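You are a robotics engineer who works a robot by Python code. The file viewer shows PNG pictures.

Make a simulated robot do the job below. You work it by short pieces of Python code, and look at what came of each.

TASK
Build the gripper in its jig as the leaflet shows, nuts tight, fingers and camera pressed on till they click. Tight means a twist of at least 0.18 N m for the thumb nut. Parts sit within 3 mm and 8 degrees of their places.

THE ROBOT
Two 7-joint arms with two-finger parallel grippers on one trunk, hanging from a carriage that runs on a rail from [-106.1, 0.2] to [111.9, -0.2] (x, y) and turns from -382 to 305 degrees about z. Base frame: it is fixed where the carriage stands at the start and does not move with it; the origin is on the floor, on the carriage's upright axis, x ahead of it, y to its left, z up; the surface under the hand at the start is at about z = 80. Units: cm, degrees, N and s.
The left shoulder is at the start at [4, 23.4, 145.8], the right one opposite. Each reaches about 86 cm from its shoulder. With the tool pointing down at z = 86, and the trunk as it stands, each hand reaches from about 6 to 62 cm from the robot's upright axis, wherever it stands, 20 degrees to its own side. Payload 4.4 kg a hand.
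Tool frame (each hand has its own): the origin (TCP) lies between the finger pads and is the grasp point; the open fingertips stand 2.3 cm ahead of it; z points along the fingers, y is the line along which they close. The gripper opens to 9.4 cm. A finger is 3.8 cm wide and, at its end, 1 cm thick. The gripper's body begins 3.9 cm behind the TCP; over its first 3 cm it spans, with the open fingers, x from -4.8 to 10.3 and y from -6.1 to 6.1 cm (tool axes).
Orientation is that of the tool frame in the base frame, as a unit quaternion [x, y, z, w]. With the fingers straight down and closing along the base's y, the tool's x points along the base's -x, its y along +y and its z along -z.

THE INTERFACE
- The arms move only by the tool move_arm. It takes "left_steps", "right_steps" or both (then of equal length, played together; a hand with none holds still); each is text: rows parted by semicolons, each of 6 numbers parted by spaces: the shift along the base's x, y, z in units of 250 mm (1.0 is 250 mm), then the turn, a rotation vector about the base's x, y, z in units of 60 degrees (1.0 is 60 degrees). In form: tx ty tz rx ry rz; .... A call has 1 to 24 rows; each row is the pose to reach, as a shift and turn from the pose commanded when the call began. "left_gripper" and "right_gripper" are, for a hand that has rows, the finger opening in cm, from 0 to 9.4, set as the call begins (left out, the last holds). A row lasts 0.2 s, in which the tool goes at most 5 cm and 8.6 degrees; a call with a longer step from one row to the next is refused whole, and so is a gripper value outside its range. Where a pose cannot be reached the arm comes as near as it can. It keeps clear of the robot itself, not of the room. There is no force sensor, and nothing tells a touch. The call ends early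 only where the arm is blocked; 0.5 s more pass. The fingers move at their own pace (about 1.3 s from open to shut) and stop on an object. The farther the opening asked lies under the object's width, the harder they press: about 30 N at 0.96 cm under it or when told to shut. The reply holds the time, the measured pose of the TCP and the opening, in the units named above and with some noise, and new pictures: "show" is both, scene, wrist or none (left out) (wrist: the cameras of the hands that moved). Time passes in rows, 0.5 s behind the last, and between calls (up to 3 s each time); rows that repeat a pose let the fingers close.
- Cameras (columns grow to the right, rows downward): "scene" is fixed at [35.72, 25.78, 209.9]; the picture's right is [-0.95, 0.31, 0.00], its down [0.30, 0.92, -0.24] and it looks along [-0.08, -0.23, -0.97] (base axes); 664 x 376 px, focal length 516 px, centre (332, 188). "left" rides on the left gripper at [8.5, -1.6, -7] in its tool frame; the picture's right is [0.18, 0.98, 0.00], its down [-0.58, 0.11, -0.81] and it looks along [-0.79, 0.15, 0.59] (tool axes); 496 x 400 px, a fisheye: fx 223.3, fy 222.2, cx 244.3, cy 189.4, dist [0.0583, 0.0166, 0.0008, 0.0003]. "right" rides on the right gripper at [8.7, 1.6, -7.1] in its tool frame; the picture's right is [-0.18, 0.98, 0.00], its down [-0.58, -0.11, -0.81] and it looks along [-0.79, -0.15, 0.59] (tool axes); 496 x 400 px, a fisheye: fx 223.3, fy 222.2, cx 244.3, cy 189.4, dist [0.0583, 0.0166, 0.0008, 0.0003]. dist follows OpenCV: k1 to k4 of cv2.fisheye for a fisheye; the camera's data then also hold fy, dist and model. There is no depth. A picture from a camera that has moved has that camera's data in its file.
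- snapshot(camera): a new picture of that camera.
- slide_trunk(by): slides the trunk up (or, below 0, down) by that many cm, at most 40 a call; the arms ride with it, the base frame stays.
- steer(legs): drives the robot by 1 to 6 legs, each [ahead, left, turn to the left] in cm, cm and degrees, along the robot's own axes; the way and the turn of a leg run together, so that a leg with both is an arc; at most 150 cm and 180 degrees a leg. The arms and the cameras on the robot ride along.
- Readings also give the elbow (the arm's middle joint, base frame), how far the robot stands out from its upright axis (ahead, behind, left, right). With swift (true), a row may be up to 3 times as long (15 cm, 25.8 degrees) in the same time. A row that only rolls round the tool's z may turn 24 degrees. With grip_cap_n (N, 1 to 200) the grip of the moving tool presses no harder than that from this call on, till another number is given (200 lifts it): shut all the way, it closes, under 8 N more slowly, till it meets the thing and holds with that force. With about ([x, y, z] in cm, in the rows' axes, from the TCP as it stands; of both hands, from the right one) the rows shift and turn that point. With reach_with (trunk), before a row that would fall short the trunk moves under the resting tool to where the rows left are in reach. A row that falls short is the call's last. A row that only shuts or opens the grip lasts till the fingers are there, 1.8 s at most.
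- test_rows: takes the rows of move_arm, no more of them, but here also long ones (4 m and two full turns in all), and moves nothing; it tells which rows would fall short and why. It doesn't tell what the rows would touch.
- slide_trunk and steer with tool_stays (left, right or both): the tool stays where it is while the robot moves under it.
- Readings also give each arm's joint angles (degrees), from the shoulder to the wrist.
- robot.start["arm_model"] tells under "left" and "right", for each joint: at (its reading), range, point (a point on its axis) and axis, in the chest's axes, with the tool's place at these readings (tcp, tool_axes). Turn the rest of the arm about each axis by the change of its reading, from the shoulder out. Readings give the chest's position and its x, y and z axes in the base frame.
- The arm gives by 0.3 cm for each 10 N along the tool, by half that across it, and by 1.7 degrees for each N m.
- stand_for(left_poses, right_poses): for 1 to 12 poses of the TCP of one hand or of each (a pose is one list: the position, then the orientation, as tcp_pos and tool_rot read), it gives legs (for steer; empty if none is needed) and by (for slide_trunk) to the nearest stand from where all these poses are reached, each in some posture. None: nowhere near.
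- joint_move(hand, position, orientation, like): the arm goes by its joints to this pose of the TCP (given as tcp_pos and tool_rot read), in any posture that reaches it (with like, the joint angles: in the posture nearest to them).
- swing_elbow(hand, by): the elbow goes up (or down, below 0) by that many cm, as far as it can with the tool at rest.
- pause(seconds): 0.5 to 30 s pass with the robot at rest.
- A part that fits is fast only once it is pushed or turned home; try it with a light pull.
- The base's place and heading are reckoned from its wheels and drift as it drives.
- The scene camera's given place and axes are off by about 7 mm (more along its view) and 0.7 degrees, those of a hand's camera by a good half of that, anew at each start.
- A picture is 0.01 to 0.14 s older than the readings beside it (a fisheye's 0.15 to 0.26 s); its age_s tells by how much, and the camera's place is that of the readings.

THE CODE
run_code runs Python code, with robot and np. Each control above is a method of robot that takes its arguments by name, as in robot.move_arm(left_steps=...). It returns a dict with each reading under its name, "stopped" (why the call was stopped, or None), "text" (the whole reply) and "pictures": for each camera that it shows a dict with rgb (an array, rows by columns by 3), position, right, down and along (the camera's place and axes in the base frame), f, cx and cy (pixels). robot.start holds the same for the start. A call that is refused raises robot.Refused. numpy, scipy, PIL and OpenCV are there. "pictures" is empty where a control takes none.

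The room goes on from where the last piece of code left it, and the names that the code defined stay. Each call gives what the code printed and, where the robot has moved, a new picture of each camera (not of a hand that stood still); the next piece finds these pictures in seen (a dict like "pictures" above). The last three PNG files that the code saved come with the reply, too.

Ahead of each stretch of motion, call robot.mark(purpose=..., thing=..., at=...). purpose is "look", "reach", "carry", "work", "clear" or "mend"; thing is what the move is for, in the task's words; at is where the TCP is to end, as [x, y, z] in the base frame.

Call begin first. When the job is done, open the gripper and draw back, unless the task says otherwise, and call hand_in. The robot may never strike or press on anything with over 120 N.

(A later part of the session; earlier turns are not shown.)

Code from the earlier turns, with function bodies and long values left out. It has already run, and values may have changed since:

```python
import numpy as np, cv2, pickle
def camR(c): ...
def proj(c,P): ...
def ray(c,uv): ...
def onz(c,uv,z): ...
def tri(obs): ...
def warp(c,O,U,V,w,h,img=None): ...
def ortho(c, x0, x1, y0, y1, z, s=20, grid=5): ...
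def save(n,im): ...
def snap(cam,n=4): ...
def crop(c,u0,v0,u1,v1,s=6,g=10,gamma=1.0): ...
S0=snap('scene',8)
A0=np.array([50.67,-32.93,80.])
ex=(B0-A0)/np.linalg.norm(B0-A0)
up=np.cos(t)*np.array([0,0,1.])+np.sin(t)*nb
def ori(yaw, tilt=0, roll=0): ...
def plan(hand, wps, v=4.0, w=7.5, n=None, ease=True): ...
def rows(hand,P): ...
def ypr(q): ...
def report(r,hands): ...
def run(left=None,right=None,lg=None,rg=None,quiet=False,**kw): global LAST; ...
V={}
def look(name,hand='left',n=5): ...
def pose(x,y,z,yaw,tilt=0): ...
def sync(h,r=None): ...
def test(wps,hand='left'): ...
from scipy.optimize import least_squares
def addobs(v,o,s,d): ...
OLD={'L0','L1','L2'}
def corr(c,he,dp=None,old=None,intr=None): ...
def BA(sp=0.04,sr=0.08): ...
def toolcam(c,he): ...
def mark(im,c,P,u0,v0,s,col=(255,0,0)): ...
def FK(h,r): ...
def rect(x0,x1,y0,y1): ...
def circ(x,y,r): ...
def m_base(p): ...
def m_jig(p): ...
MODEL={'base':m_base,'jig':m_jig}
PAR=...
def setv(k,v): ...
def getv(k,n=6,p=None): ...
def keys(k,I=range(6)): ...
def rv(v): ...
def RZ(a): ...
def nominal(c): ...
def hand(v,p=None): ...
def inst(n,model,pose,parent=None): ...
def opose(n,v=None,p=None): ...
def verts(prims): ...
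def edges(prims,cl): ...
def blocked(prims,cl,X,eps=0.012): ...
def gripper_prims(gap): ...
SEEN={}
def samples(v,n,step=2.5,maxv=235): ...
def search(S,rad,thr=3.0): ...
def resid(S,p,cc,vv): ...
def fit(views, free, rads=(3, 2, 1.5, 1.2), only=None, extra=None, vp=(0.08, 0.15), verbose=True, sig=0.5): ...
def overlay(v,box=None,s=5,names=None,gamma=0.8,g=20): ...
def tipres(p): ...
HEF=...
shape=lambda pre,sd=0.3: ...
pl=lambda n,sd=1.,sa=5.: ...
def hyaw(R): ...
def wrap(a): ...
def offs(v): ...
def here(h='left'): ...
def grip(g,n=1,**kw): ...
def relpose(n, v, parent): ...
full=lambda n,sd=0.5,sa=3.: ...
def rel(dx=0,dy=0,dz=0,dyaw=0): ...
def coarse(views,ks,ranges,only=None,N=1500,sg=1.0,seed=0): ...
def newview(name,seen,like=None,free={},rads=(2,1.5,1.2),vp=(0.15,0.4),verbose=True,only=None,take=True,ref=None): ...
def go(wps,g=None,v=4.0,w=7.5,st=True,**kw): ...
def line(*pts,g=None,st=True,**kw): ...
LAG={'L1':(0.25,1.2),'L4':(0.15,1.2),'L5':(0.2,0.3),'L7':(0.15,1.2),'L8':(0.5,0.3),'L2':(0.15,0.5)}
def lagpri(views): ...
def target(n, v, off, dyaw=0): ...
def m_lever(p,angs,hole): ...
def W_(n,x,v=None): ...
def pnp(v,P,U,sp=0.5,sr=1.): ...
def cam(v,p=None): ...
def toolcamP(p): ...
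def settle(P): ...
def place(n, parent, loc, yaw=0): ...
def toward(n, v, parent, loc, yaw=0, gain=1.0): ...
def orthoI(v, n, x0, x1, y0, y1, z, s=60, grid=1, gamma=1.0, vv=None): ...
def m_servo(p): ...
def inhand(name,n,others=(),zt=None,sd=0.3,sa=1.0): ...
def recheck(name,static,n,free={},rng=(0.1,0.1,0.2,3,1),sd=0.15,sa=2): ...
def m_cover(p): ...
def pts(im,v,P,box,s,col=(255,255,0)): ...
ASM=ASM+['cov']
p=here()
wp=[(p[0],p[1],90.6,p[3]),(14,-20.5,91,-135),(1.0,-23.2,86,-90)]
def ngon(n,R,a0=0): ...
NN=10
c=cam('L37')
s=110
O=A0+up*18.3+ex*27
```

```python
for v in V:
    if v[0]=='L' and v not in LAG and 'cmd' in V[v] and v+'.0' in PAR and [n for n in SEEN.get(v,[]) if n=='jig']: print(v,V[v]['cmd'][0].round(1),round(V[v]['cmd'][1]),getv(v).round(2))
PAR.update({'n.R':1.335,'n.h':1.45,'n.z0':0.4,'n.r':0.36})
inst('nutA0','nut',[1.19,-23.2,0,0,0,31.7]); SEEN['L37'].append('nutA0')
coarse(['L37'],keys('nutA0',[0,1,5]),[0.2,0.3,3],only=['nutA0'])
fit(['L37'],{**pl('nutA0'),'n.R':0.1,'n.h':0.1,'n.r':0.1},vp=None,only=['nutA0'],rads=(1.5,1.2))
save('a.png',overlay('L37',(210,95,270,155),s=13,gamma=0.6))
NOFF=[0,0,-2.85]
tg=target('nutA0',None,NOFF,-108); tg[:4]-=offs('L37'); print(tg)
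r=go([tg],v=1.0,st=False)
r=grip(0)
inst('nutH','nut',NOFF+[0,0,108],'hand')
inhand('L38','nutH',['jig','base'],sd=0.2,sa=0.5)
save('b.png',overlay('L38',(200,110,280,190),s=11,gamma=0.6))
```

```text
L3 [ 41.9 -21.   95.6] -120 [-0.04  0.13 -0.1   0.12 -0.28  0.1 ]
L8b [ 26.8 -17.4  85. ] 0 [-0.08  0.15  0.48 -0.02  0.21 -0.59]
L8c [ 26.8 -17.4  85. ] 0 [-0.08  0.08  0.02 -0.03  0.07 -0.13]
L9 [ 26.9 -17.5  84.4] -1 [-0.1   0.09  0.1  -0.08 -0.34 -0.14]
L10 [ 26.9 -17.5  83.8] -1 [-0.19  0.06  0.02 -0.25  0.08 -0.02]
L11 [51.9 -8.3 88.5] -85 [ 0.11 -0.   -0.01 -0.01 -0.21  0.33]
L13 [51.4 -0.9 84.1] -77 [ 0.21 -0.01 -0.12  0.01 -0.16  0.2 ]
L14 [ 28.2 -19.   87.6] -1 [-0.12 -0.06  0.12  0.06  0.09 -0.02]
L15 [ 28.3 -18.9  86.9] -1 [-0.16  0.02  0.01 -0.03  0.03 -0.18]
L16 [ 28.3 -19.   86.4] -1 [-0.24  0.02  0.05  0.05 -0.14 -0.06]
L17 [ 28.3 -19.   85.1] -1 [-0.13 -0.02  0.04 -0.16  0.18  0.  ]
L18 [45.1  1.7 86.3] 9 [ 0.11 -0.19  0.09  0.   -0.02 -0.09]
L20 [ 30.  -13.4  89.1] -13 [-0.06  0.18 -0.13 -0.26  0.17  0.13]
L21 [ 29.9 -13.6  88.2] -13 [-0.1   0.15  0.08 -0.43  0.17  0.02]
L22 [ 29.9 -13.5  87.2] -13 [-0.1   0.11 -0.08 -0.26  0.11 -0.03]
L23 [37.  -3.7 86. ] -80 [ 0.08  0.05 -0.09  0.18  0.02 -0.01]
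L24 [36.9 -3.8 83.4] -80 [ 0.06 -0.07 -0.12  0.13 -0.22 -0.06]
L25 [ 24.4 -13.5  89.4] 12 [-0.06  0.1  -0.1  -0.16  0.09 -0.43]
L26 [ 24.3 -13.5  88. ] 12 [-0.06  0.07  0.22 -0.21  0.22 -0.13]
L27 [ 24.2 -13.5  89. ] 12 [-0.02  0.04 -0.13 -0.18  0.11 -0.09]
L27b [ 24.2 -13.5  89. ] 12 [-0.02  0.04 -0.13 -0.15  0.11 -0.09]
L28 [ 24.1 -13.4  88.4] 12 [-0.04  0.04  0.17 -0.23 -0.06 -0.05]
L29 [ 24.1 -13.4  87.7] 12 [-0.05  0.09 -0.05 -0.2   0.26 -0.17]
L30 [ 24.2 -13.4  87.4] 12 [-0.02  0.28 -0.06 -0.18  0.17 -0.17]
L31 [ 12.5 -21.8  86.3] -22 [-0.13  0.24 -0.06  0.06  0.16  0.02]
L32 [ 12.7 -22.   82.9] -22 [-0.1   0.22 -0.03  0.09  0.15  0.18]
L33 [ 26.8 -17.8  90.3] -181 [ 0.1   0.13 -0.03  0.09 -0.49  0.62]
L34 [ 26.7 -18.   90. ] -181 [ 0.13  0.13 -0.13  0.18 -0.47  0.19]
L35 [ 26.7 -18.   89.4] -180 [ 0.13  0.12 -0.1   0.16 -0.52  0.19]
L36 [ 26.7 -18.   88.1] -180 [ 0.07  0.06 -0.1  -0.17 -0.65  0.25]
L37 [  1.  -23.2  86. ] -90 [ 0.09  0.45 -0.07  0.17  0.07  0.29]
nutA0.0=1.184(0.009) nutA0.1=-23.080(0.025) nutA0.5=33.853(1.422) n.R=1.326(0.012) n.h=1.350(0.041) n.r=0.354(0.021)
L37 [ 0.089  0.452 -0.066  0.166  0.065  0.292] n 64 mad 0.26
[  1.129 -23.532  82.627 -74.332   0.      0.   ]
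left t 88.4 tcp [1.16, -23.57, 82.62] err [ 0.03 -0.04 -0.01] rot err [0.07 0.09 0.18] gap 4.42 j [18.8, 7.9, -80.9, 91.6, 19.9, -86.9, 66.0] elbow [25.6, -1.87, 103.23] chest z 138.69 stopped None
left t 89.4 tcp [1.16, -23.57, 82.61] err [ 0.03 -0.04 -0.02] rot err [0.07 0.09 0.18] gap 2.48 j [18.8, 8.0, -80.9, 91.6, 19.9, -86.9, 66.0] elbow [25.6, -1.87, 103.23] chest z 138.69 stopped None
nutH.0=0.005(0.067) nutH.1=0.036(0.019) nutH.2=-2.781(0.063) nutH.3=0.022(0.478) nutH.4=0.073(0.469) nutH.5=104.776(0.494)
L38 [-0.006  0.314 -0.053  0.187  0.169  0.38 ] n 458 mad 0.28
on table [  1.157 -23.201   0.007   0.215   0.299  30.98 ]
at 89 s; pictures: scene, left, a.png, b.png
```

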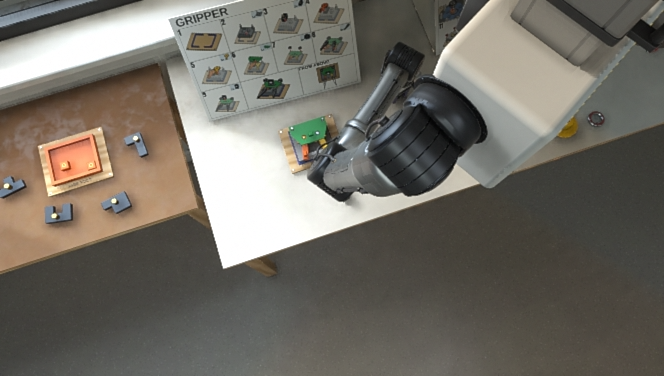

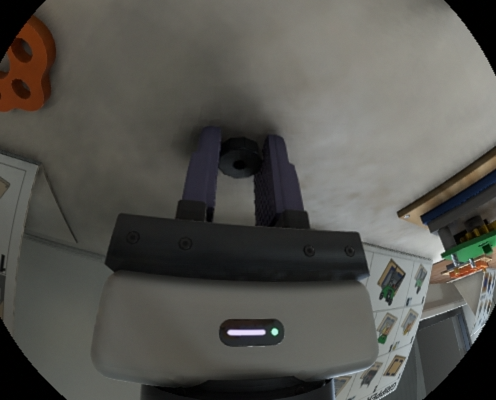

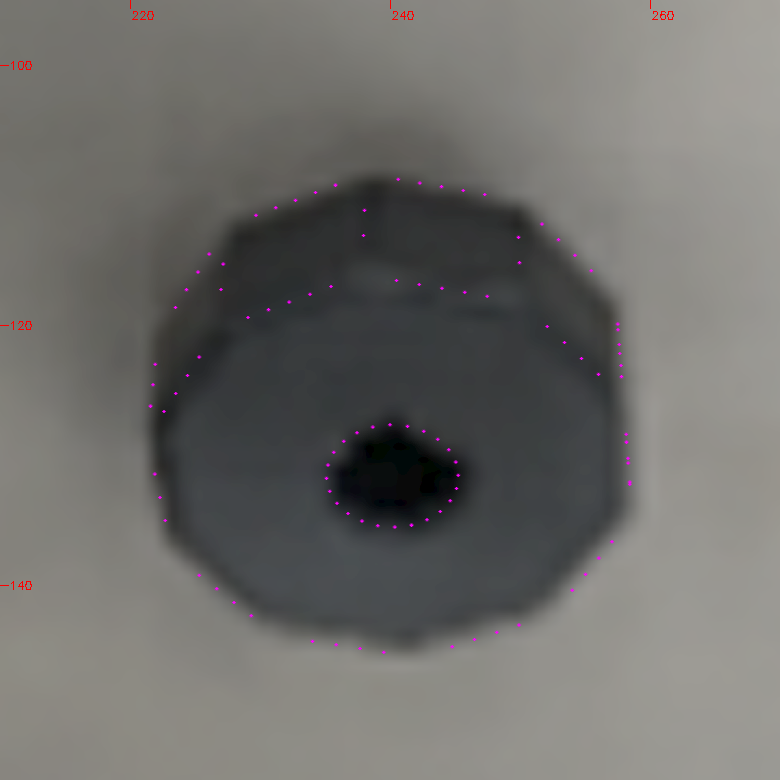

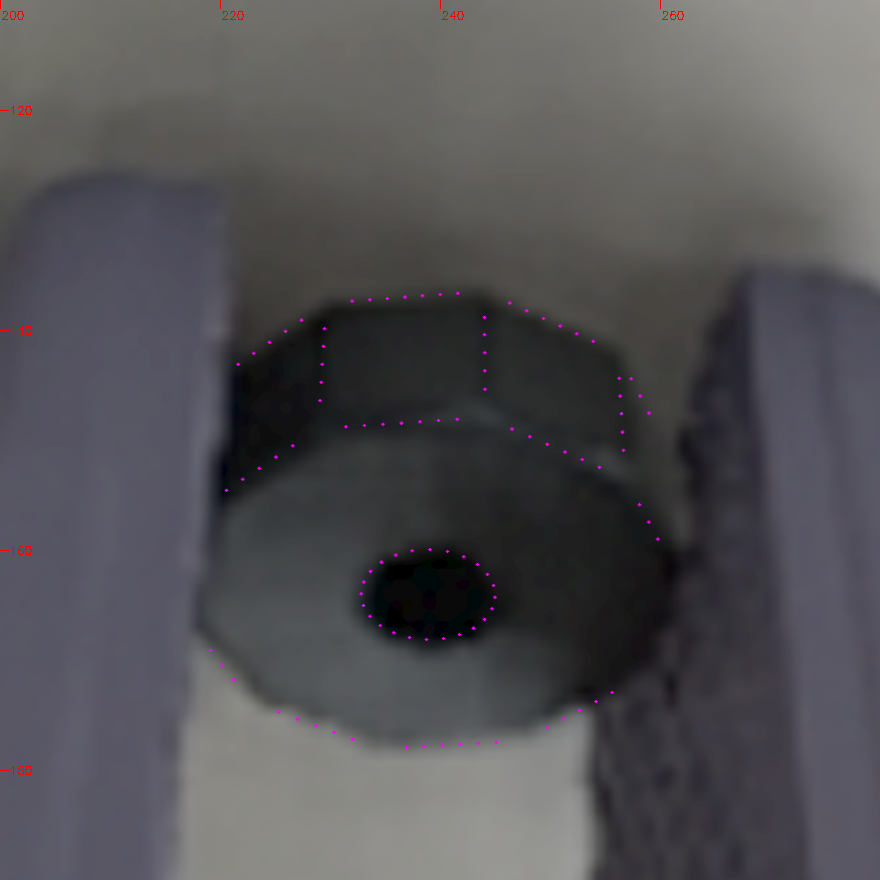

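```python
import time,copy
PAR0=dict(PAR); SEEN0=copy.deepcopy(SEEN)
PAR['yo.0']=0.
def hand(v,p=None):
    p=p or PAR; t,R=nominal(V[v])
    if v+'.0' not in p: setv(v,np.zeros(6))
    d=getv(v,6,p); t=t+d[:3]; R=rv(d[3:])@RZ(p['yo.0'])@R
    if v in OLD:
        o=getv('old',3,p); Rz=RZ(o[2]); t=Rz@(t-[40,-20,0])+[40+o[0],-20+o[1],0]; R=Rz@R
    return t,R
inst('floor','jig',[0,0,0.835,0,0,0],'jig')
VS=['L0','L1','L2','L3','L4','L5','L6','L7','L8c','L9','L10','L11','L12','L13','L14','L15','L17','L18','L20','L22','L23','L24','L25','L27','L29','L31','L32','L33','L34','L35','L37','L38']
fr={**HEF,'tip.z':(2.3,0.03),**shape('j',0.05),**shape('b',0.05),'b.b':(4.4,0.005),'b.a':(4.8,0.005),'zt':1.,'floor.2':0.1,'yo.0':(0,1.),'old.0':(0,.3),'old.1':(0,.3),'old.2':(0,1.),**lagpri(VS),'in.1':(0,1),'in.2':(0,1),'in.0':(0,0.002),'in.3':(0,0.003),'in.4':(0,0.002)}
use=['jig','base0','or0','ye0','servo0','servo1','cov0','baseH','baseH6']
for n in use[:7]: fr.update(pl(n))
for n in('baseH','baseH6'): fr.update({**full(n),n+'.1':(0,0.02),n+'.3':(0,0.2),n+'.5':(0,0.15)})
for v in VS:
    if 'base' in SEEN[v]:
        n='B'+v; inst(n,'base',getv('base')*[1,1,0,0,0,1],'floor'); SEEN[v]=[n if x=='base' else x for x in SEEN[v]]; use.append(n)
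        fr.update({n+'.0':(0,0.05),n+'.1':(0,0.05),n+'.5':(0,0.3)})
t0=time.time()
fit(VS,fr,rads=(2,1.5),extra=tipres,vp=(0.07,0.15),only=use,verbose=False); print(time.time()-t0)
print({k:round(PAR[k],3) for k in fr if k[0] not in 'BL'}); print(tipres(PAR)*0.6,toolcamP(PAR)['position'])
for v in VS: print(v,getv(v).round(2))
```

```text
31.41393804550171
{'he.0': np.float64(0.435), 'he.1': np.float64(-0.151), 'he.2': np.float64(-1.212), 'he.3': np.float64(-0.092), 'he.4': np.float64(-0.764), 'he.5': np.float64(0.746), 'tip.x': np.float64(1.836), 'tip.z': np.float64(2.302), 'j.a': np.float64(4.87), 'j.b': np.float64(4.472), 'j.t': np.float64(0.749), 'j.h': np.float64(1.731), 'j.w': np.float64(0.268), 'j.g': np.float64(1.221), 'j.A': np.float64(7.498), 'j.B': np.float64(6.161), 'b.a': np.float64(4.801), 'b.b': np.float64(4.398), 'b.h': np.float64(2.097), 'b.c': np.float64(0.999), 'b.rx0': np.float64(3.576), 'b.rx1': np.float64(3.578), 'b.ry': np.float64(3.631), 'b.rh': np.float64(3.478), 'b.px': np.float64(1.799), 'b.py': np.float64(-1.49), 'b.pa': np.float64(1.276), 'b.pb': np.float64(2.304), 'b.nx': np.float64(-1.792), 'b.ny': np.float64(-0.398), 'b.br': np.float64(0.991), 'b.bh': np.float64(3.499), 'b.nr': np.float64(0.396), 'b.nt': np.float64(0.291), 'b.nh': np.float64(4.819), 'b.sx': np.float64(4.01), 'b.sy': np.float64(-3.206), 'b.qr': np.float64(0.641), 'b.qh': np.float64(4.424), 'b.sr': np.float64(0.273), 'b.st': np.float64(0.198), 'b.sh': np.float64(6.12), 'zt': np.float64(79.905), 'floor.2': np.float64(0.844), 'yo.0': np.float64(0.771), 'old.0': np.float64(-0.05), 'old.1': np.float64(0.081), 'old.2': np.float64(0.131), 'in.1': np.float64(-0.859), 'in.2': np.float64(0.005), 'in.0': np.float64(0.002), 'in.3': np.float64(-0.002), 'in.4': np.float64(0.0), 'jig.0':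 np.float64(26.895), 'jig.1': np.float64(-17.505), 'jig.5': np.float64(-0.06), 'base0.0': np.float64(44.184), 'base0.1': np.float64(-21.834), 'base0.5': np.float64(174.609), 'or0.0': np.float64(45.597), 'or0.1': np.float64(-2.67), 'or0.5': np.float64(9.522), 'ye0.0': np.float64(32.467), 'ye0.1': np.float64(-4.606), 'ye0.5': np.float64(-79.186), 'servo0.0': np.float64(51.719), 'servo0.1': np.float64(-8.593), 'servo0.5': np.float64(-84.332), 'servo1.0': np.float64(51.357), 'servo1.1': np.float64(-1.352), 'servo1.5': np.float64(-76.152), 'cov0.0': np.float64(12.361), 'cov0.1': np.float64(-22.387), 'cov0.5': np.float64(158.234), 'baseH.0': np.float64(-0.017), 'baseH.1': np.float64(0.001), 'baseH.2': np.float64(-3.245), 'baseH.3': np.float64(-0.13), 'baseH.4': np.float64(-0.061), 'baseH.5': np.float64(0.13), 'baseH6.0': np.float64(-0.018), 'baseH6.1': np.float64(-0.004), 'baseH6.2': np.float64(-3.25), 'baseH6.3': np.float64(-0.065), 'baseH6.4': np.float64(-0.088), 'baseH6.5': np.float64(0.14)}
[ 1.105  0.887  1.739  0.982 -1.503 -0.867  0.107  0.55 ] [ 9.588 -1.349 -7.496]
L0 [-0.03 -0.   -0.04  0.04  0.02 -0.05]
L1 [ 0.22  0.25  0.1   0.03 -0.01  1.23]
L2 [ 0.03 -0.06  0.02  0.13  0.28  0.22]
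L3 [-0.04  0.07 -0.08  0.07 -0.16  0.02]
L4 [ 0.02  0.08 -0.01 -0.03 -0.05  1.27]
L5 [ 0.05 -0.09  0.04  0.08  0.06  0.14]
L6 [ 0. -0.  0.  0.  0.  0.]
L7 [ 0.07 -0.04  0.   -0.09 -0.05 -0.56]
L8c [ 0.02  0.01  0.04 -0.06  0.01 -0.21]
L9 [ 0.02  0.01  0.1   0.02 -0.19 -0.17]
L10 [-0.07 -0.01  0.03 -0.22  0.   -0.06]
L11 [ 0.03  0.02 -0.01  0.01 -0.1   0.24]
L12 [ 0.02 -0.32  0.07 -0.06 -0.23  0.18]
L13 [ 0.06  0.03 -0.09  0.   -0.11  0.14]
L14 [ 0.   -0.1   0.13  0.09 -0.01  0.09]
L15 [-0.03 -0.01  0.03  0.04 -0.04 -0.01]
L17 [-0.02 -0.08  0.07 -0.04 -0.07 -0.01]
L18 [ 0.01 -0.06  0.09  0.    0.   -0.07]
L20 [-0.03  0.08 -0.04 -0.05  0.01  0.08]
L22 [-0.05  0.02 -0.03 -0.01  0.05 -0.03]
L23 [-0.06  0.01 -0.04  0.02 -0.03  0.13]
L24 [-0.02 -0.07 -0.03  0.05 -0.21 -0.05]
L25 [-0.03 -0.01 -0.05  0.02 -0.02 -0.4 ]
L27 [ 0.02 -0.05 -0.09 -0.04 -0.04 -0.11]
L29 [-0.02 -0.01 -0.   -0.02  0.04 -0.13]
L31 [-0.01 -0.03 -0.03  0.05 -0.01 -0.09]
L32 [ 0.02  0.01  0.01  0.03  0.09 -0.02]
L33 [ 0.02  0.03  0.04  0.04 -0.11  0.4 ]
L34 [ 0.04  0.04 -0.06  0.   -0.13  0.09]
L35 [ 0.06  0.04 -0.01  0.01 -0.03  0.07]
L37 [ 0.05  0.07  0.02 -0.01  0.02  0.06]
L38 [-0.    0.01  0.02 -0.01  0.15  0.  ]
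at 89 s; pictures: none, as the robot has not moved
```

```python
SEEN=copy.deepcopy(SEEN0); TIP=2.445
x=getv('BL35'); setv('base',[x[0],x[1],PAR['floor.2'],0,0,x[5]])
fit(['L36'],{**full('cov',0.1,1.),**pl('base',0.05,0.4),**pl('or',0.05,0.5),**pl('ye',0.05,0.5)},vp=(0.07,0.15),rads=(2,1.5,1.2))
# the nut stood still between L37 and L38 (but for centring): shape from both
MODEL['nut']=lambda p:[(ngon(NN,p['n.R']),p['n.z0'],p['n.h']-0.08,'tbvo'),(circ(0,0,p['n.r']),p['n.h'],p['n.h'],'t')]
inst('nutA1','nut',[1.15,-23.6,0,0,0,32.5]); setv('nutA0',[1.15,-23.55,0,0,0,33]); SEEN['L38']=['jig','base','nutA1']; PAR['n.h']=1.43
for v,n in(('L37','nutA0'),('L38','nutA1')): print(coarse([v],keys(n,[0,1,5]),[0.25,0.25,3],only=[n]))
def tie(p): return np.array([(p['nutA0.1']-p['nutA1.1'])/0.02])
fit(['L37','L38'],{**pl('nutA0'),**pl('nutA1'),'n.R':(1.335,0.015),'n.h':0.2,'n.z0':0.2,'n.r':0.1},vp=None,only=['nutA0','nutA1'],rads=(1.5,1.2),extra=tie)
setv('nutH',relpose('nutA1','L38','hand')); print(getv('nutH'))
ST=[np.array([-4.005,-3.203]),np.array([4.005,-3.203])]
for s_ in ST:
    P=W_('base',[*s_,6.8])
    for y0 in (30,45,55,65):
        print(P,y0,test([(1.1,-23.5,87,-70),(12,-22,91,-20),(P[0],P[1],91,y0),(P[0],P[1],89,y0)]+[(P[0],P[1],89,y0-k*55) for k in range(1,7)]))
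```

```text
cov.0=-0.197(0.021) cov.1=-0.073(0.013) cov.2=4.374(0.030) cov.3=-0.929(0.426) cov.4=-1.370(0.253) cov.5=0.424(0.249) base.0=-0.027(0.007) base.1=-0.022(0.012) base.5=-0.050(0.101) or.0=1.846(0.015) or.1=-0.389(0.011) or.5=-12.712(0.241) ye.0=-1.831(0.031) ye.1=-0.411(0.017) ye.5=12.766(0.393)
L36 [ 0.006 -0.05  -0.021 -0.148 -0.092  0.023] n 797 mad 0.27
(array([-0.03 ,  0.182, -2.307]), 159, 193)
(array([ 0.006,  0.141, -1.774]), 83, 113)
nutA0.0=1.108(0.014) nutA0.1=-23.288(0.069) nutA0.5=33.660(1.591) nutA1.0=1.076(0.038) nutA1.1=-23.302(0.077) nutA1.5=30.594(2.126) n.R=1.333(0.010) n.h=1.546(0.078) n.z0=0.584(0.097) n.r=0.384(0.013)
L37 [ 0.05   0.069  0.021 -0.012  0.019  0.063] n 61 mad 0.25
L38 [-0.001  0.006  0.018 -0.014  0.146  0.002] n 49 mad 0.20
[ -0.227   0.016  -2.736   0.282  -0.019 103.997]
[ 22.856 -20.723  87.549] 30 every row is in reach
[ 22.856 -20.723  87.549] 45 every row is in reach
[ 22.856 -20.723  87.549] 55 every row is in reach
[ 22.856 -20.723  87.549] 65 every row is in reach
[ 30.866 -20.738  87.549] 30 every row is in reach
[ 30.866 -20.738  87.549] 45 every row is in reach
[ 30.866 -20.738  87.549] 55 every row is in reach
[ 30.866 -20.738  87.549] 65 every row is in reach
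at 89 s; pictures: scene
```

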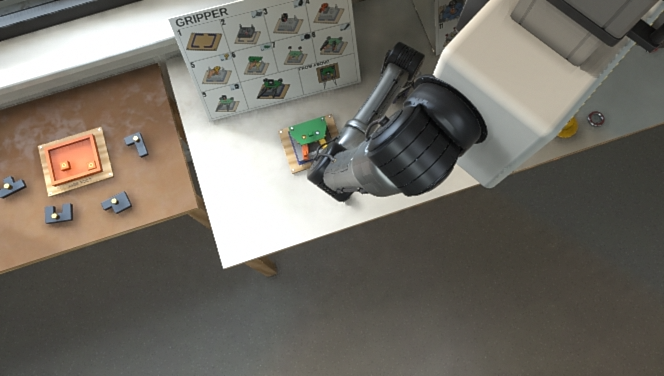

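```python
setv('cov',[0,0,4.38,-1,0,0]); newview('L36',ASM,take=False,vp=(0.07,0.15),free={**full('cov',0.03,0.7),**pl('base',0.05,0.4)})
PAR['n.h']=1.58; PAR['n.z0']=0.6
fit(['L37','L38'],{**pl('nutA0'),**pl('nutA1'),'n.R':(1.335,0.015),'n.z0':0.2,'n.r':0.1},vp=None,only=['nutA0','nutA1'],rads=(1.5,1.2),extra=tie)
x=relpose('nutA1','L38','hand'); x[3:5]=0; x[5]=107; setv('nutH',x); print(x)
def nutpose(s_,z,yaw,n='nutH'):
    # commanded pose that puts the held nut's axis on stud s_ at height z, with commanded yaw
    return np.r_[W_('base',[*s_,z])-RZ(yaw+PAR['yo.0'])@getv(n)[:3],yaw,0,0]
tg=nutpose(ST[0],6.65,45); print(tg)
robot.mark(purpose='carry',thing='thumb nut',at=list(tg[:3]-[0,0,0.8]))
p=here()
r=go([(p[0]+0.3,p[1],86,p[3]+8),(13,-22,91.3,-12),tg],v=3,w=8)
newview('L39',ASM+['nutH'],vp=(0.07,0.15),free={**pl('base',0.04,0.3),**full('cov',0.02,0.5),'nutH.0':0.05,'nutH.1':0.05,'nutH.5':2})
print(relpose('nutH','L39','base')[:3]-[*ST[0],0],offs('L39'))
save('a.png',overlay('L39',(170,70,330,200),s=7,gamma=0.6))
```

```text
cov.0=0.010(0.013) cov.1=-0.049(0.010) cov.2=4.384(0.017) cov.3=-1.426(0.300) cov.4=0.073(0.197) cov.5=-0.296(0.191) base.0=-0.031(0.006) base.1=-0.031(0.011) base.5=0.023(0.082)
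L36 [-0.006 -0.06  -0.028 -0.12  -0.152  0.081] n 845 mad 0.24
nutA0.0=1.101(0.009) nutA0.1=-23.252(0.013) nutA0.5=34.927(1.310) nutA1.0=1.063(0.014) nutA1.1=-23.262(0.013) nutA1.5=30.481(2.085) n.R=1.333(0.007) n.z0=0.641(0.029) n.r=0.388(0.012)
L37 [ 0.05   0.069  0.021 -0.012  0.019  0.063] n 64 mad 0.21
L38 [-0.001  0.006  0.018 -0.014  0.146  0.002] n 48 mad 0.20
[ -0.269   0.014  -2.736   0.      0.    107.   ]
[ 23.054 -20.553  90.135  45.      0.      0.   ]
left t 93.6 tcp [23.01, -20.64, 90.14] err [-0.04 -0.09  0.  ] rot err [-0.19  0.17  0.03] gap 2.48 j [-3.4, 16.4, -30.3, 114.1, 12.9, -102.1, 140.6] elbow [25.34, 11.95, 102.17] chest z 138.69 stopped None
base.0=-0.051(0.013) base.1=0.003(0.010) base.5=-0.058(0.108) cov.0=0.003(0.015) cov.1=-0.047(0.013) cov.2=4.395(0.016) cov.3=-0.969(0.266) cov.4=-0.500(0.256) cov.5=-0.090(0.193) nutH.0=-0.275(0.010) nutH.1=0.003(0.012) nutH.5=106.955(1.826)
L39 [-0.065  0.024 -0.084 -0.049  0.112  0.131] n 770 mad 0.22
[-0.017 -0.084  6.563] [-0.032 -0.019 -0.09   0.828]
at 94 s; pictures: scene, left, a.png
```

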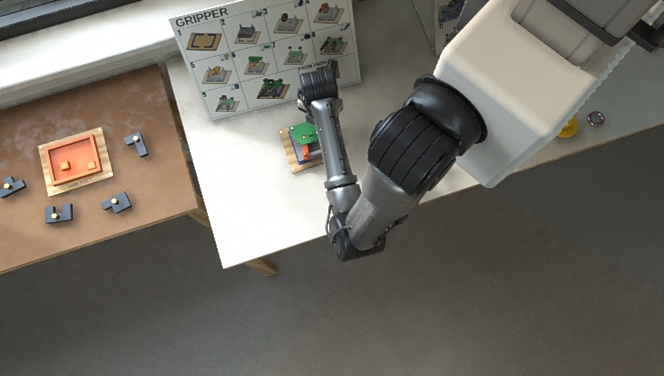

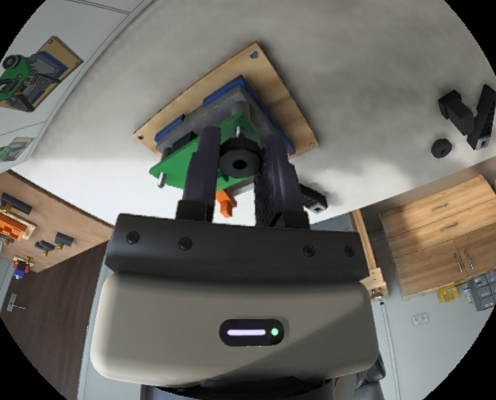

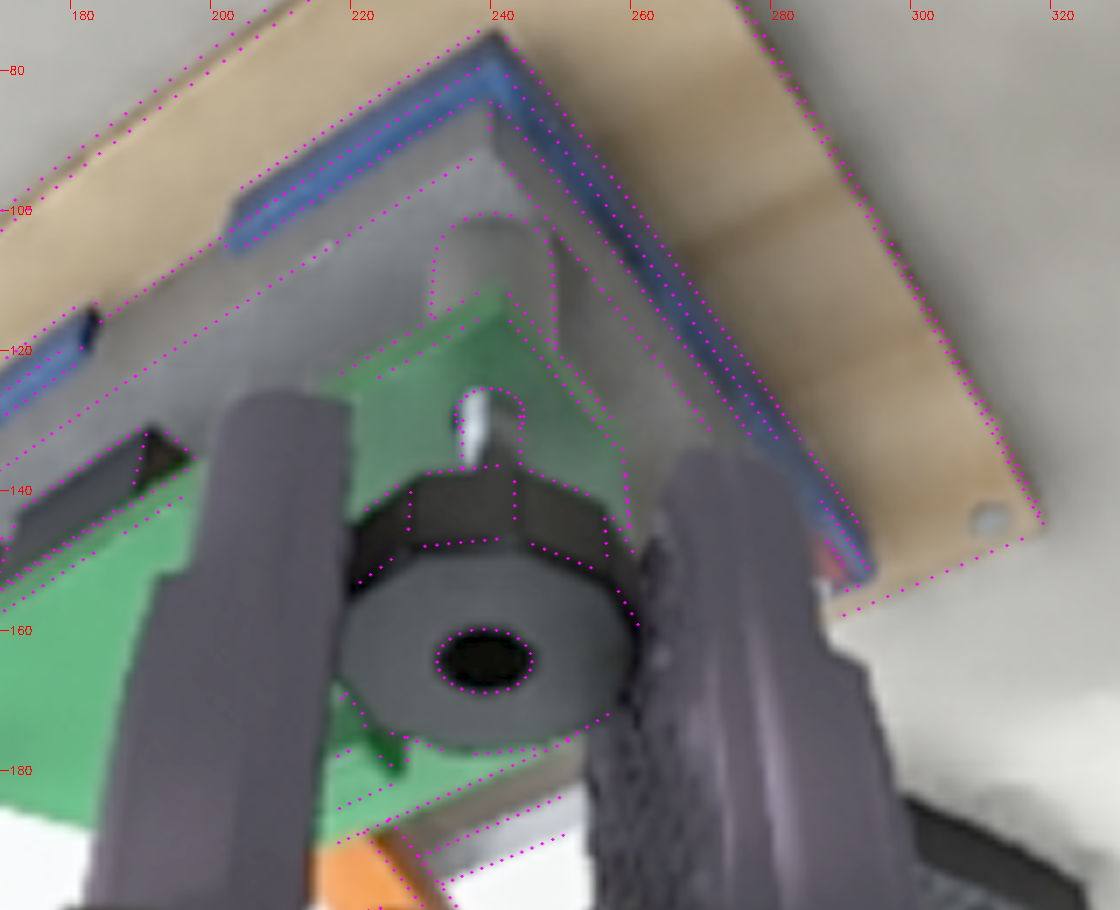

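```python
ny=relpose('nutH','L39','base')[5]
r=line(*[toward('nutH','L39','base',[ST[0][0],ST[0][1]-0.015,z],ny) for z in(6.3,6.05,5.85,5.7)])
def nutview(name,s_,n='nutH',free=None,extra_seen=()):
    newview(name,ASM+list(extra_seen)+[n],vp=(0.07,0.15),free={**pl('base',0.04,0.3),**full('cov',0.02,0.4),n+'.0':0.05,n+'.1':0.05,n+'.5':2,**(free or {})},verbose=False)
    print(name,'nut-stud',relpose(n,name,'base')[:3]-[*s_,0],'in hand',getv(n),'offs',offs(name),'base',getv('base')[[0,1,5]],'cov',getv('cov')[2:5])
nutview('L40',ST[0])
save('a.png',overlay('L40',(170,70,330,200),s=7,gamma=0.6))
```

```text
left t 94.7 tcp [23.04, -20.46, 89.26] err [-0.03  0.02 -0.01] rot err [-0.19  0.17  0.03] gap 2.48 j [-3.7, 16.4, -30.3, 112.8, 12.7, -100.6, 140.2] elbow [25.48, 11.83, 102.34] chest z 138.69 stopped None
L40 nut-stud [-0.012 -0.018  5.9  ] in hand [ -0.266   0.005  -2.736   0.      0.    106.324] offs [-0.035 -0.025  0.111  0.692] base [-0.034  0.012 -0.03 ] cov [ 4.408 -0.874 -0.461]
at 95 s; pictures: scene, left, a.png
```

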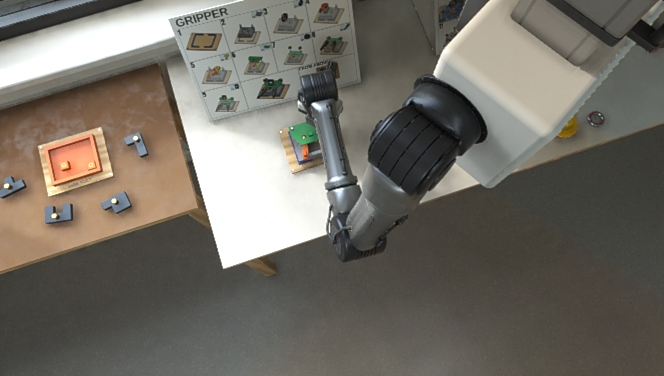

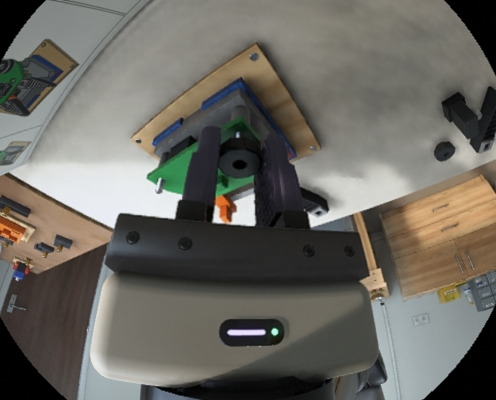

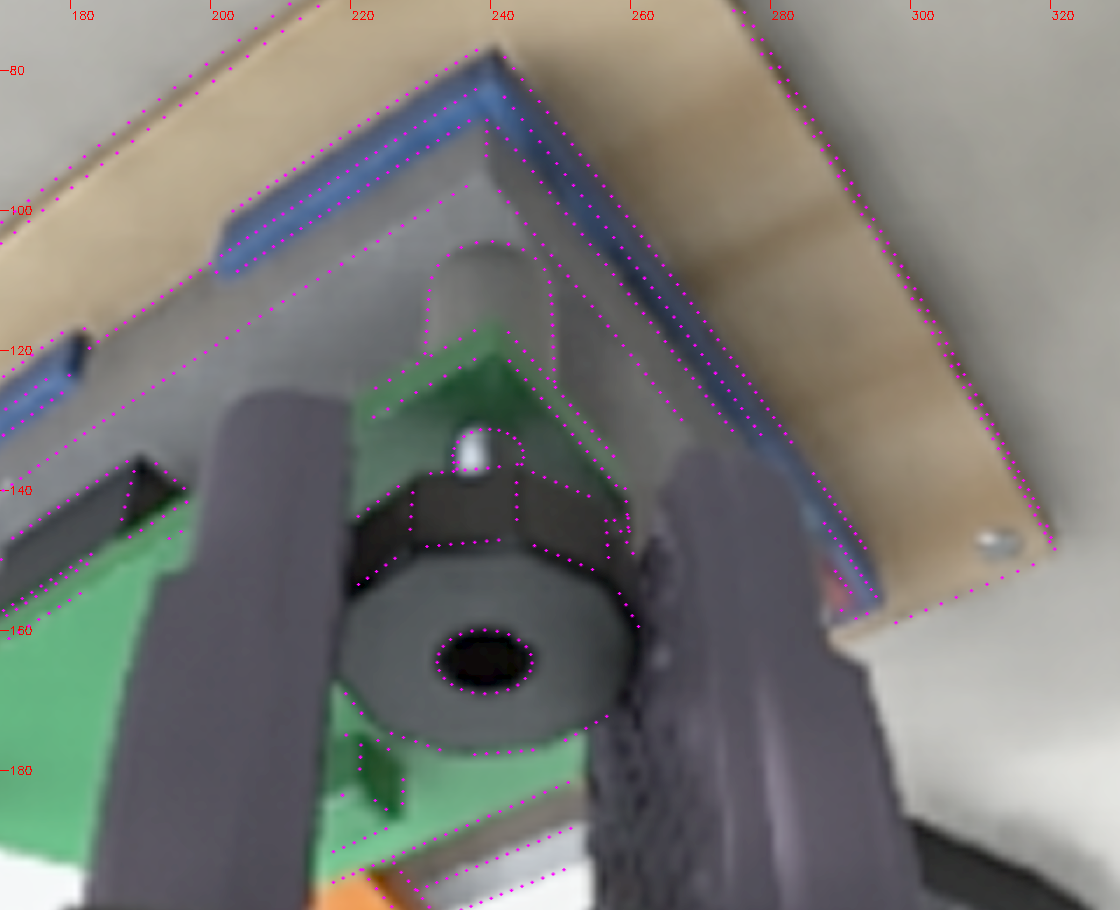

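```python
r=line(rel(0,0,-0.17),rel(0,0,-0.33))
nutview('L41',ST[0])
save('a.png',overlay('L41',(190,100,290,190),s=8,gamma=0.6))
```

```text
left t 95.4 tcp [23.02, -20.54, 88.94] err [-0.05 -0.06 -0.  ] rot err [-0.19  0.17 -0.08] gap 2.48 j [-3.6, 16.3, -30.4, 112.1, 12.5, -100.1, 140.1] elbow [25.38, 12.05, 102.42] chest z 138.69 stopped None
L41 nut-stud [-0.011 -0.018  5.623] in hand [ -0.271   0.009  -2.736   0.      0.    105.612] offs [-0.031 -0.037  0.165  0.694] base [-0.039  0.003  0.009] cov [ 4.42  -0.836 -0.436]
at 95 s; pictures: scene, left, a.png
```

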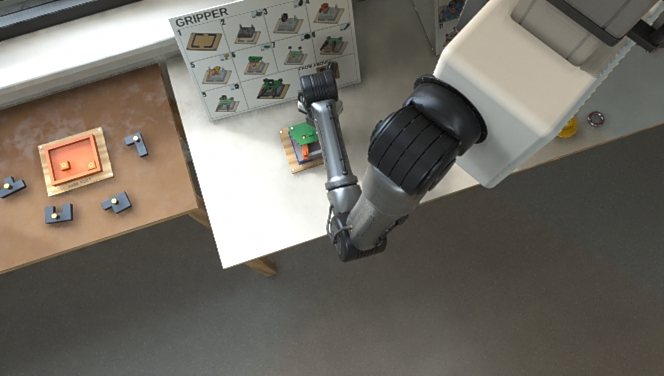

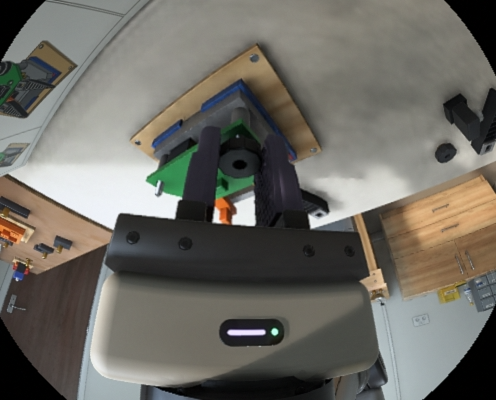

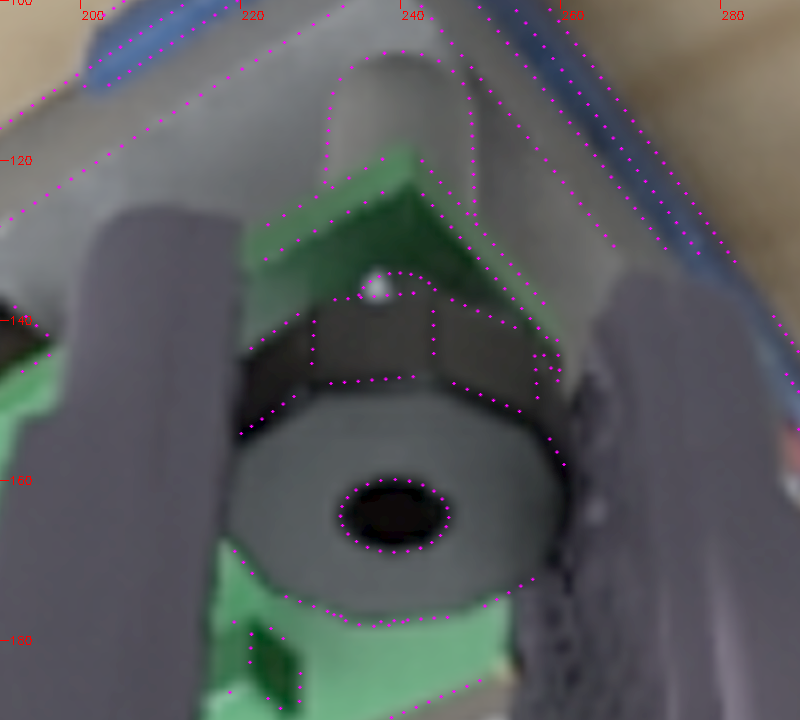

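```python
r=line(rel(0,0,-0.2),rel(0,0,-0.4))
nutview('L42',ST[0])
save('a.png',overlay('L42',(190,100,290,190),s=8,gamma=0.6))
```

```text
left t 96.1 tcp [23.05, -20.59, 88.83] err [-0.02 -0.11  0.29] rot err [-0.3   0.12 -0.08] gap 2.48 j [-3.4, 17.0, -31.1, 112.0, 13.0, -99.6, 140.9] elbow [25.84, 11.95, 102.25] chest z 138.69 stopped None
L42 nut-stud [-0.068 -0.054  5.319] in hand [ -0.283  -0.001  -2.736   0.      0.    105.6  ] offs [-0.065 -0.062  0.26   0.737] base [-0.021  0.001  0.132] cov [ 4.427 -0.988 -0.306]
at 96 s; pictures: scene, a.png
```

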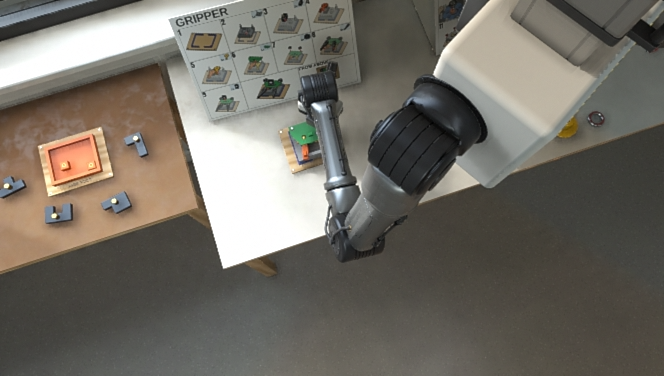

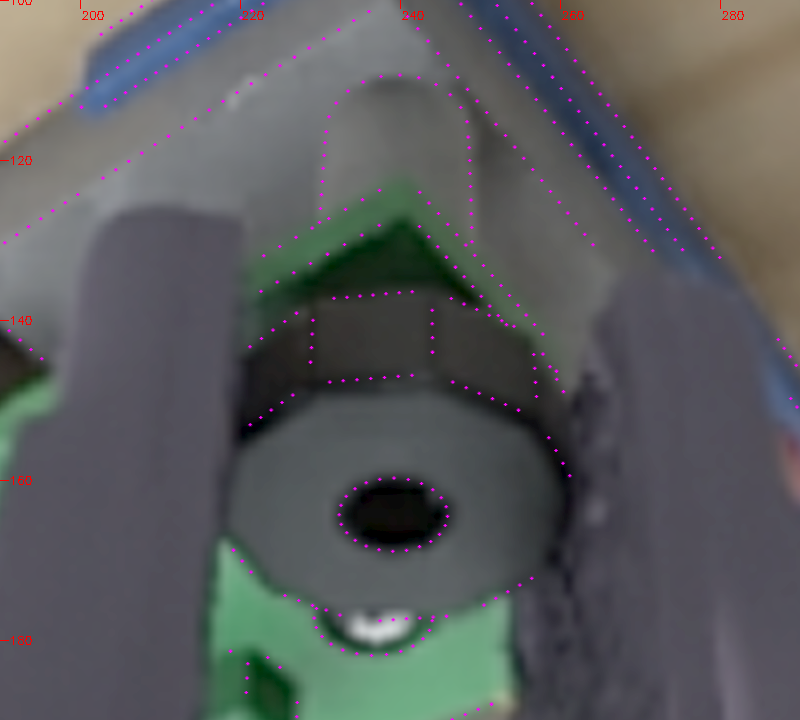

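```python
robot.mark(purpose='work',thing='thumb nut',at=list(here()[:3]-[0,0,0.3]))
def spin(s_,yaw1,dz,step=20,n='nutH',st=True,**kw):
    p=here(); k=int(np.ceil(abs(yaw1-p[3])/step)); P=[]
    for f in np.arange(1,k+1)/k:
        q=nutpose(s_,0,p[3]+f*(yaw1-p[3]),n); q[2]=p[2]+f*dz; P.append(q)
    return run(left=settle(P) if st else np.array(P),**kw)
setv('nutH',[-0.275,0.003,-2.736,0,0,105.6]); PAR['base.0']=-0.025; PAR['base.1']=0.0
try: r=spin(ST[0],-135,0,grip_cap_n=15)
except robot.Refused as e:
    print('refused',e); r=spin(ST[0],-135,0,step=8.4,grip_cap_n=15)
nutview('L43',ST[0])
save('a.png',overlay('L43',(170,70,330,200),s=7,gamma=0.6))
```

```text
left t 98.6 tcp [22.61, -20.92, 88.64] err [-0.06 -0.01  0.1 ] rot err [ 0.3  -0.12 -0.08] gap 2.5 j [31.7, 37.6, -80.3, 111.1, 38.0, -81.5, -0.6] elbow [43.75, 2.8, 112.53] chest z 138.82 stopped None
L43 nut-stud [0.017 0.032 5.213] in hand [ -0.279   0.019  -2.736   0.      0.    105.199] offs [-0.029 -0.014  0.153  0.981] base [ 0.003 -0.088 -0.627] cov [ 4.456 -1.178 -0.119]
at 99 s; pictures: scene, left, a.png
```

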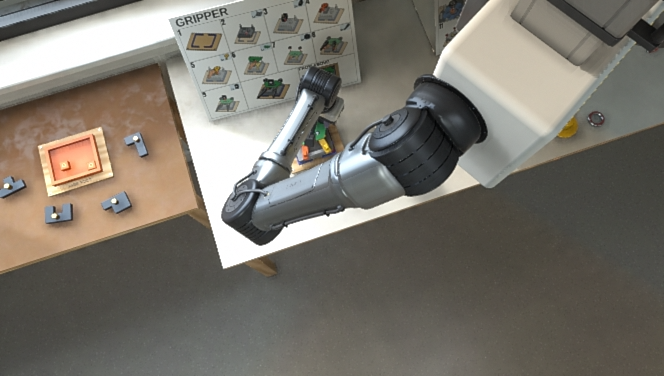

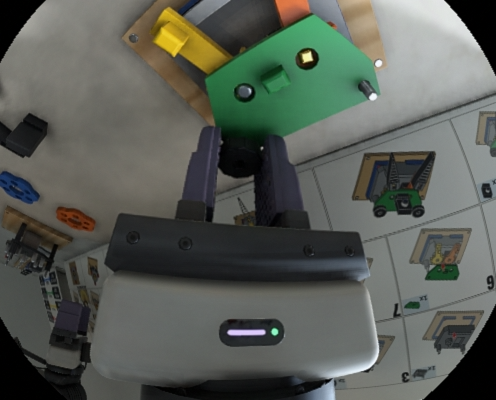

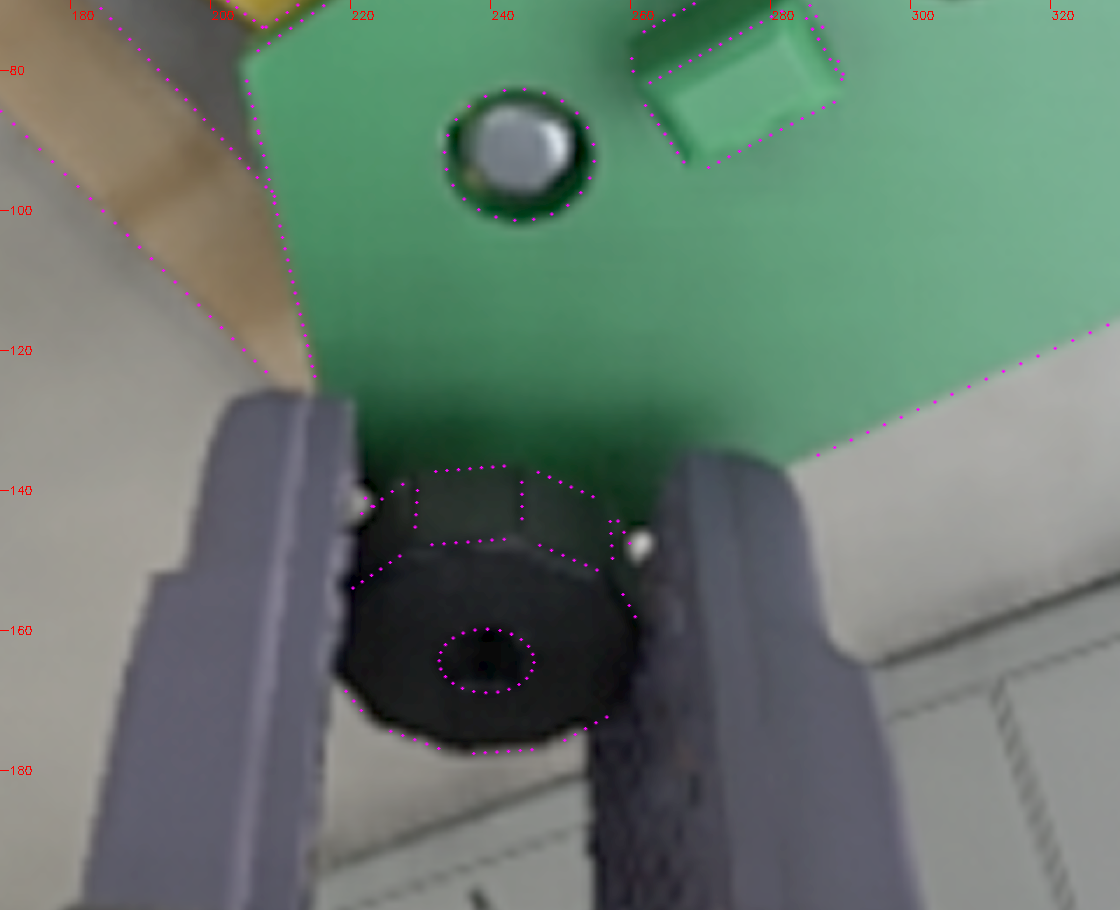

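```python
print(test([nutpose(ST[0],5.1,y) for y in(-200,-260,-295,-315)]))
r=spin(ST[0],-315,-0.1)
print([l for l in r['text'].split('\n') if 'reach' in l or 'allow' in l])
nutview('L44',ST[0])
save('a.png',overlay('L44',(170,70,330,200),s=7,gamma=0.6))
```

```text
every row is in reach
left t 100.8 tcp [23.17, -20.64, 88.6] err [ 0.11 -0.08  0.16] rot err [-0.04  0.11  0.28] gap 2.5 j [66.6, 31.8, -125.8, 111.7, 47.1, -57.6, -154.2] elbow [47.21, -9.48, 123.8] chest z 138.84 stopped None
["left joints allow a turn about the tool's z of: [30.0, -360.0]"]
L44 nut-stud [-0.085 -0.052  5.188] in hand [ -0.287  -0.     -2.736   0.      0.    105.11 ] offs [-0.097  0.021  0.231  2.379] base [-0.004 -0.037 -0.439] cov [ 4.439 -0.937 -0.298]
at 101 s; pictures: scene, left, a.png
```

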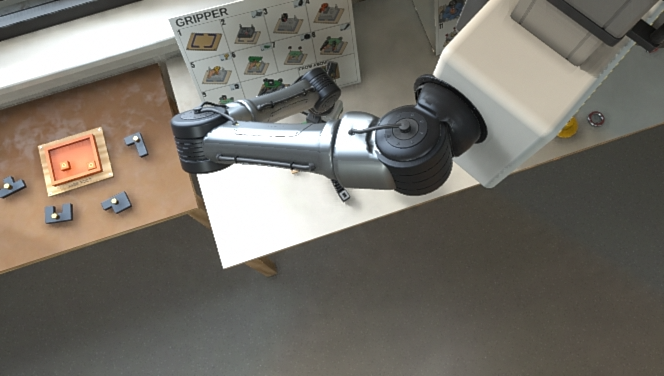

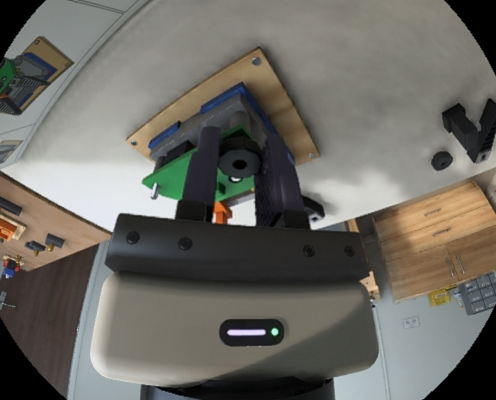

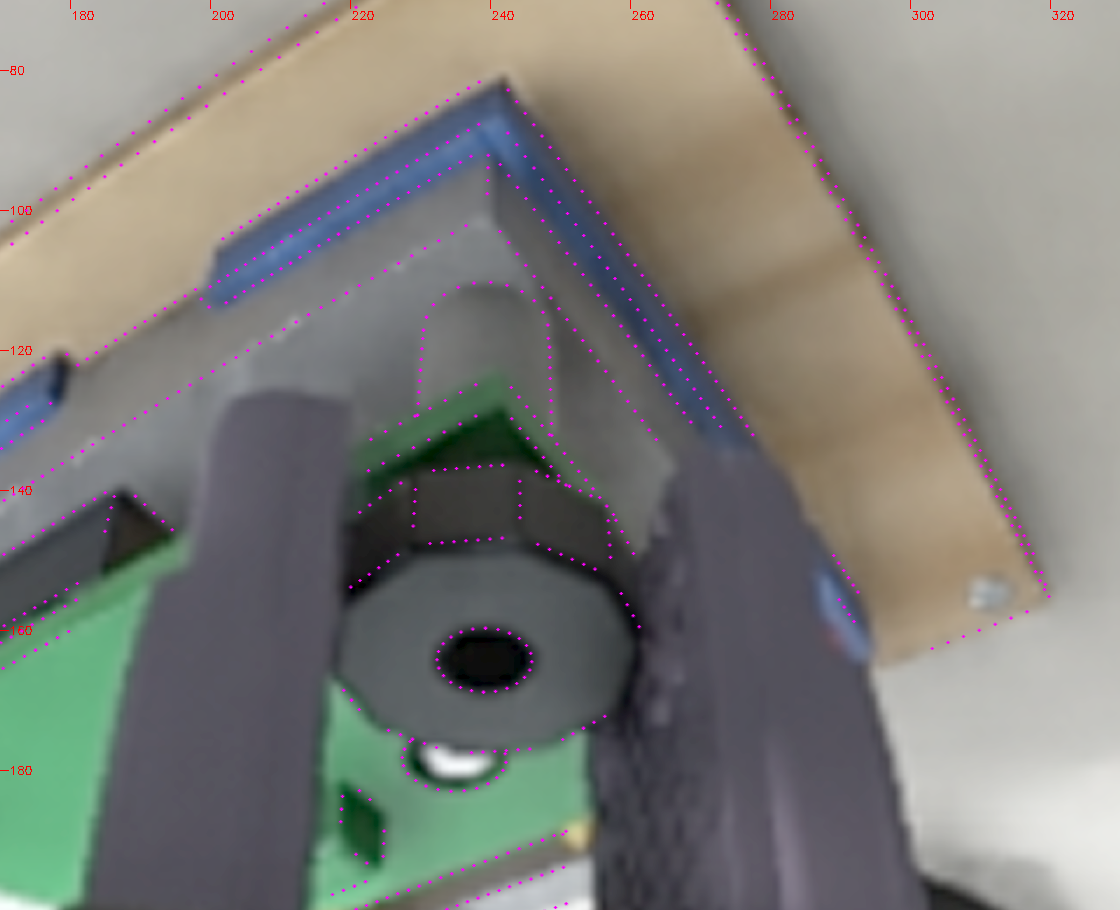

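```python
def stroke(s_,z,y0=45,y1=-315,dz=-0.15,cap=15,n='nutH',op=3.4):
    r=grip(op,quiet=True)
    p=here(); C=W_('base',[*s_,0]); k=int(np.ceil(abs(y0-p[3])/23))
    P=[np.r_[p[:3]+min(1,3*f)*(np.r_[C[:2],z]-p[:3]),p[3]+f*(y0-p[3]),0,0] for f in np.arange(1,k+1)/k]
    r=run(left=np.array(P))
    r=grip(0,grip_cap_n=cap)
    x=getv(n); x[:2]=0; setv(n,x)
    return spin(s_,y1,dz,step=22.5,n=n)
PAR['base.0']=-0.01; PAR['base.1']=-0.03; PAR['base.5']=-0.4
r=stroke(ST[0],88.58)
def nutview(name,s_,n='nutH',extra_seen=()):
    newview(name,ASM+list(extra_seen),vp=(0.1,0.2),free={**pl('base',0.04,0.3),**full('cov',0.02,0.4),name+'.5':(0,1.5)},verbose=False); SEEN[name].append(n)
    x=getv(n); coarse([name],keys(n,[0,1,5]),[0.35,0.15,18],only=[n],N=2400,sg=0.8)
    T=W_('base',[*s_,0])
    def onaxis(p): return (opose(n,name,p)[0]-T)[:2]/0.02
    fit([name],{n+'.0':0.3,n+'.1':0.1,n+'.2':0.3,n+'.5':5},vp=None,only=[n],rads=(2,1.5,1.2),extra=onaxis,verbose=False)
    print(name,'nut-stud',relpose(n,name,'base')[:3]-[*s_,0],'nut yaw in base',round(relpose(n,name,'base')[5]%36,1),'in hand',getv(n),'offs',offs(name),'base',getv('base')[[0,1,5]],'cov',getv('cov')[2:5])
nutview('L45',ST[0])
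save('a.png',overlay('L45',(170,70,330,200),s=7,gamma=0.6))
```

```text
left t 105.4 tcp [23.04, -20.82, 88.52] err [ 0.19 -0.11 -0.06] rot err [0.   0.   0.28] gap 3.45 j [-2.8, 16.9, -31.8, 111.2, 13.0, -99.5, 141.8] elbow [26.01, 11.71, 102.39] chest z 138.8 stopped None
left t 106.3 tcp [22.92, -20.75, 88.58] err [ 0.07 -0.04  0.  ] rot err [-0.04  0.11  0.03] gap 2.53 j [-2.8, 16.9, -31.9, 111.3, 12.9, -99.5, 141.7] elbow [25.83, 11.57, 102.53] chest z 138.8 stopped None
left t 110.1 tcp [22.85, -20.58, 88.42] err [-0.    0.13 -0.01] rot err [-0.09  0.21  0.03] gap 2.5 j [67.1, 30.8, -126.8, 111.1, 47.5, -57.0, -153.9] elbow [46.78, -10.08, 124.04] chest z 138.84 stopped None
L45 nut-stud [-0.011  0.003  5.036] nut yaw in base 5.9 in hand [  0.084  -0.001  -2.678   0.      0.    103.426] offs [-0.055 -0.047  0.034  1.3  ] base [-0.013 -0.003 -0.102] cov [ 4.443 -1.065 -0.232]
at 110 s; pictures: scene, a.png
```

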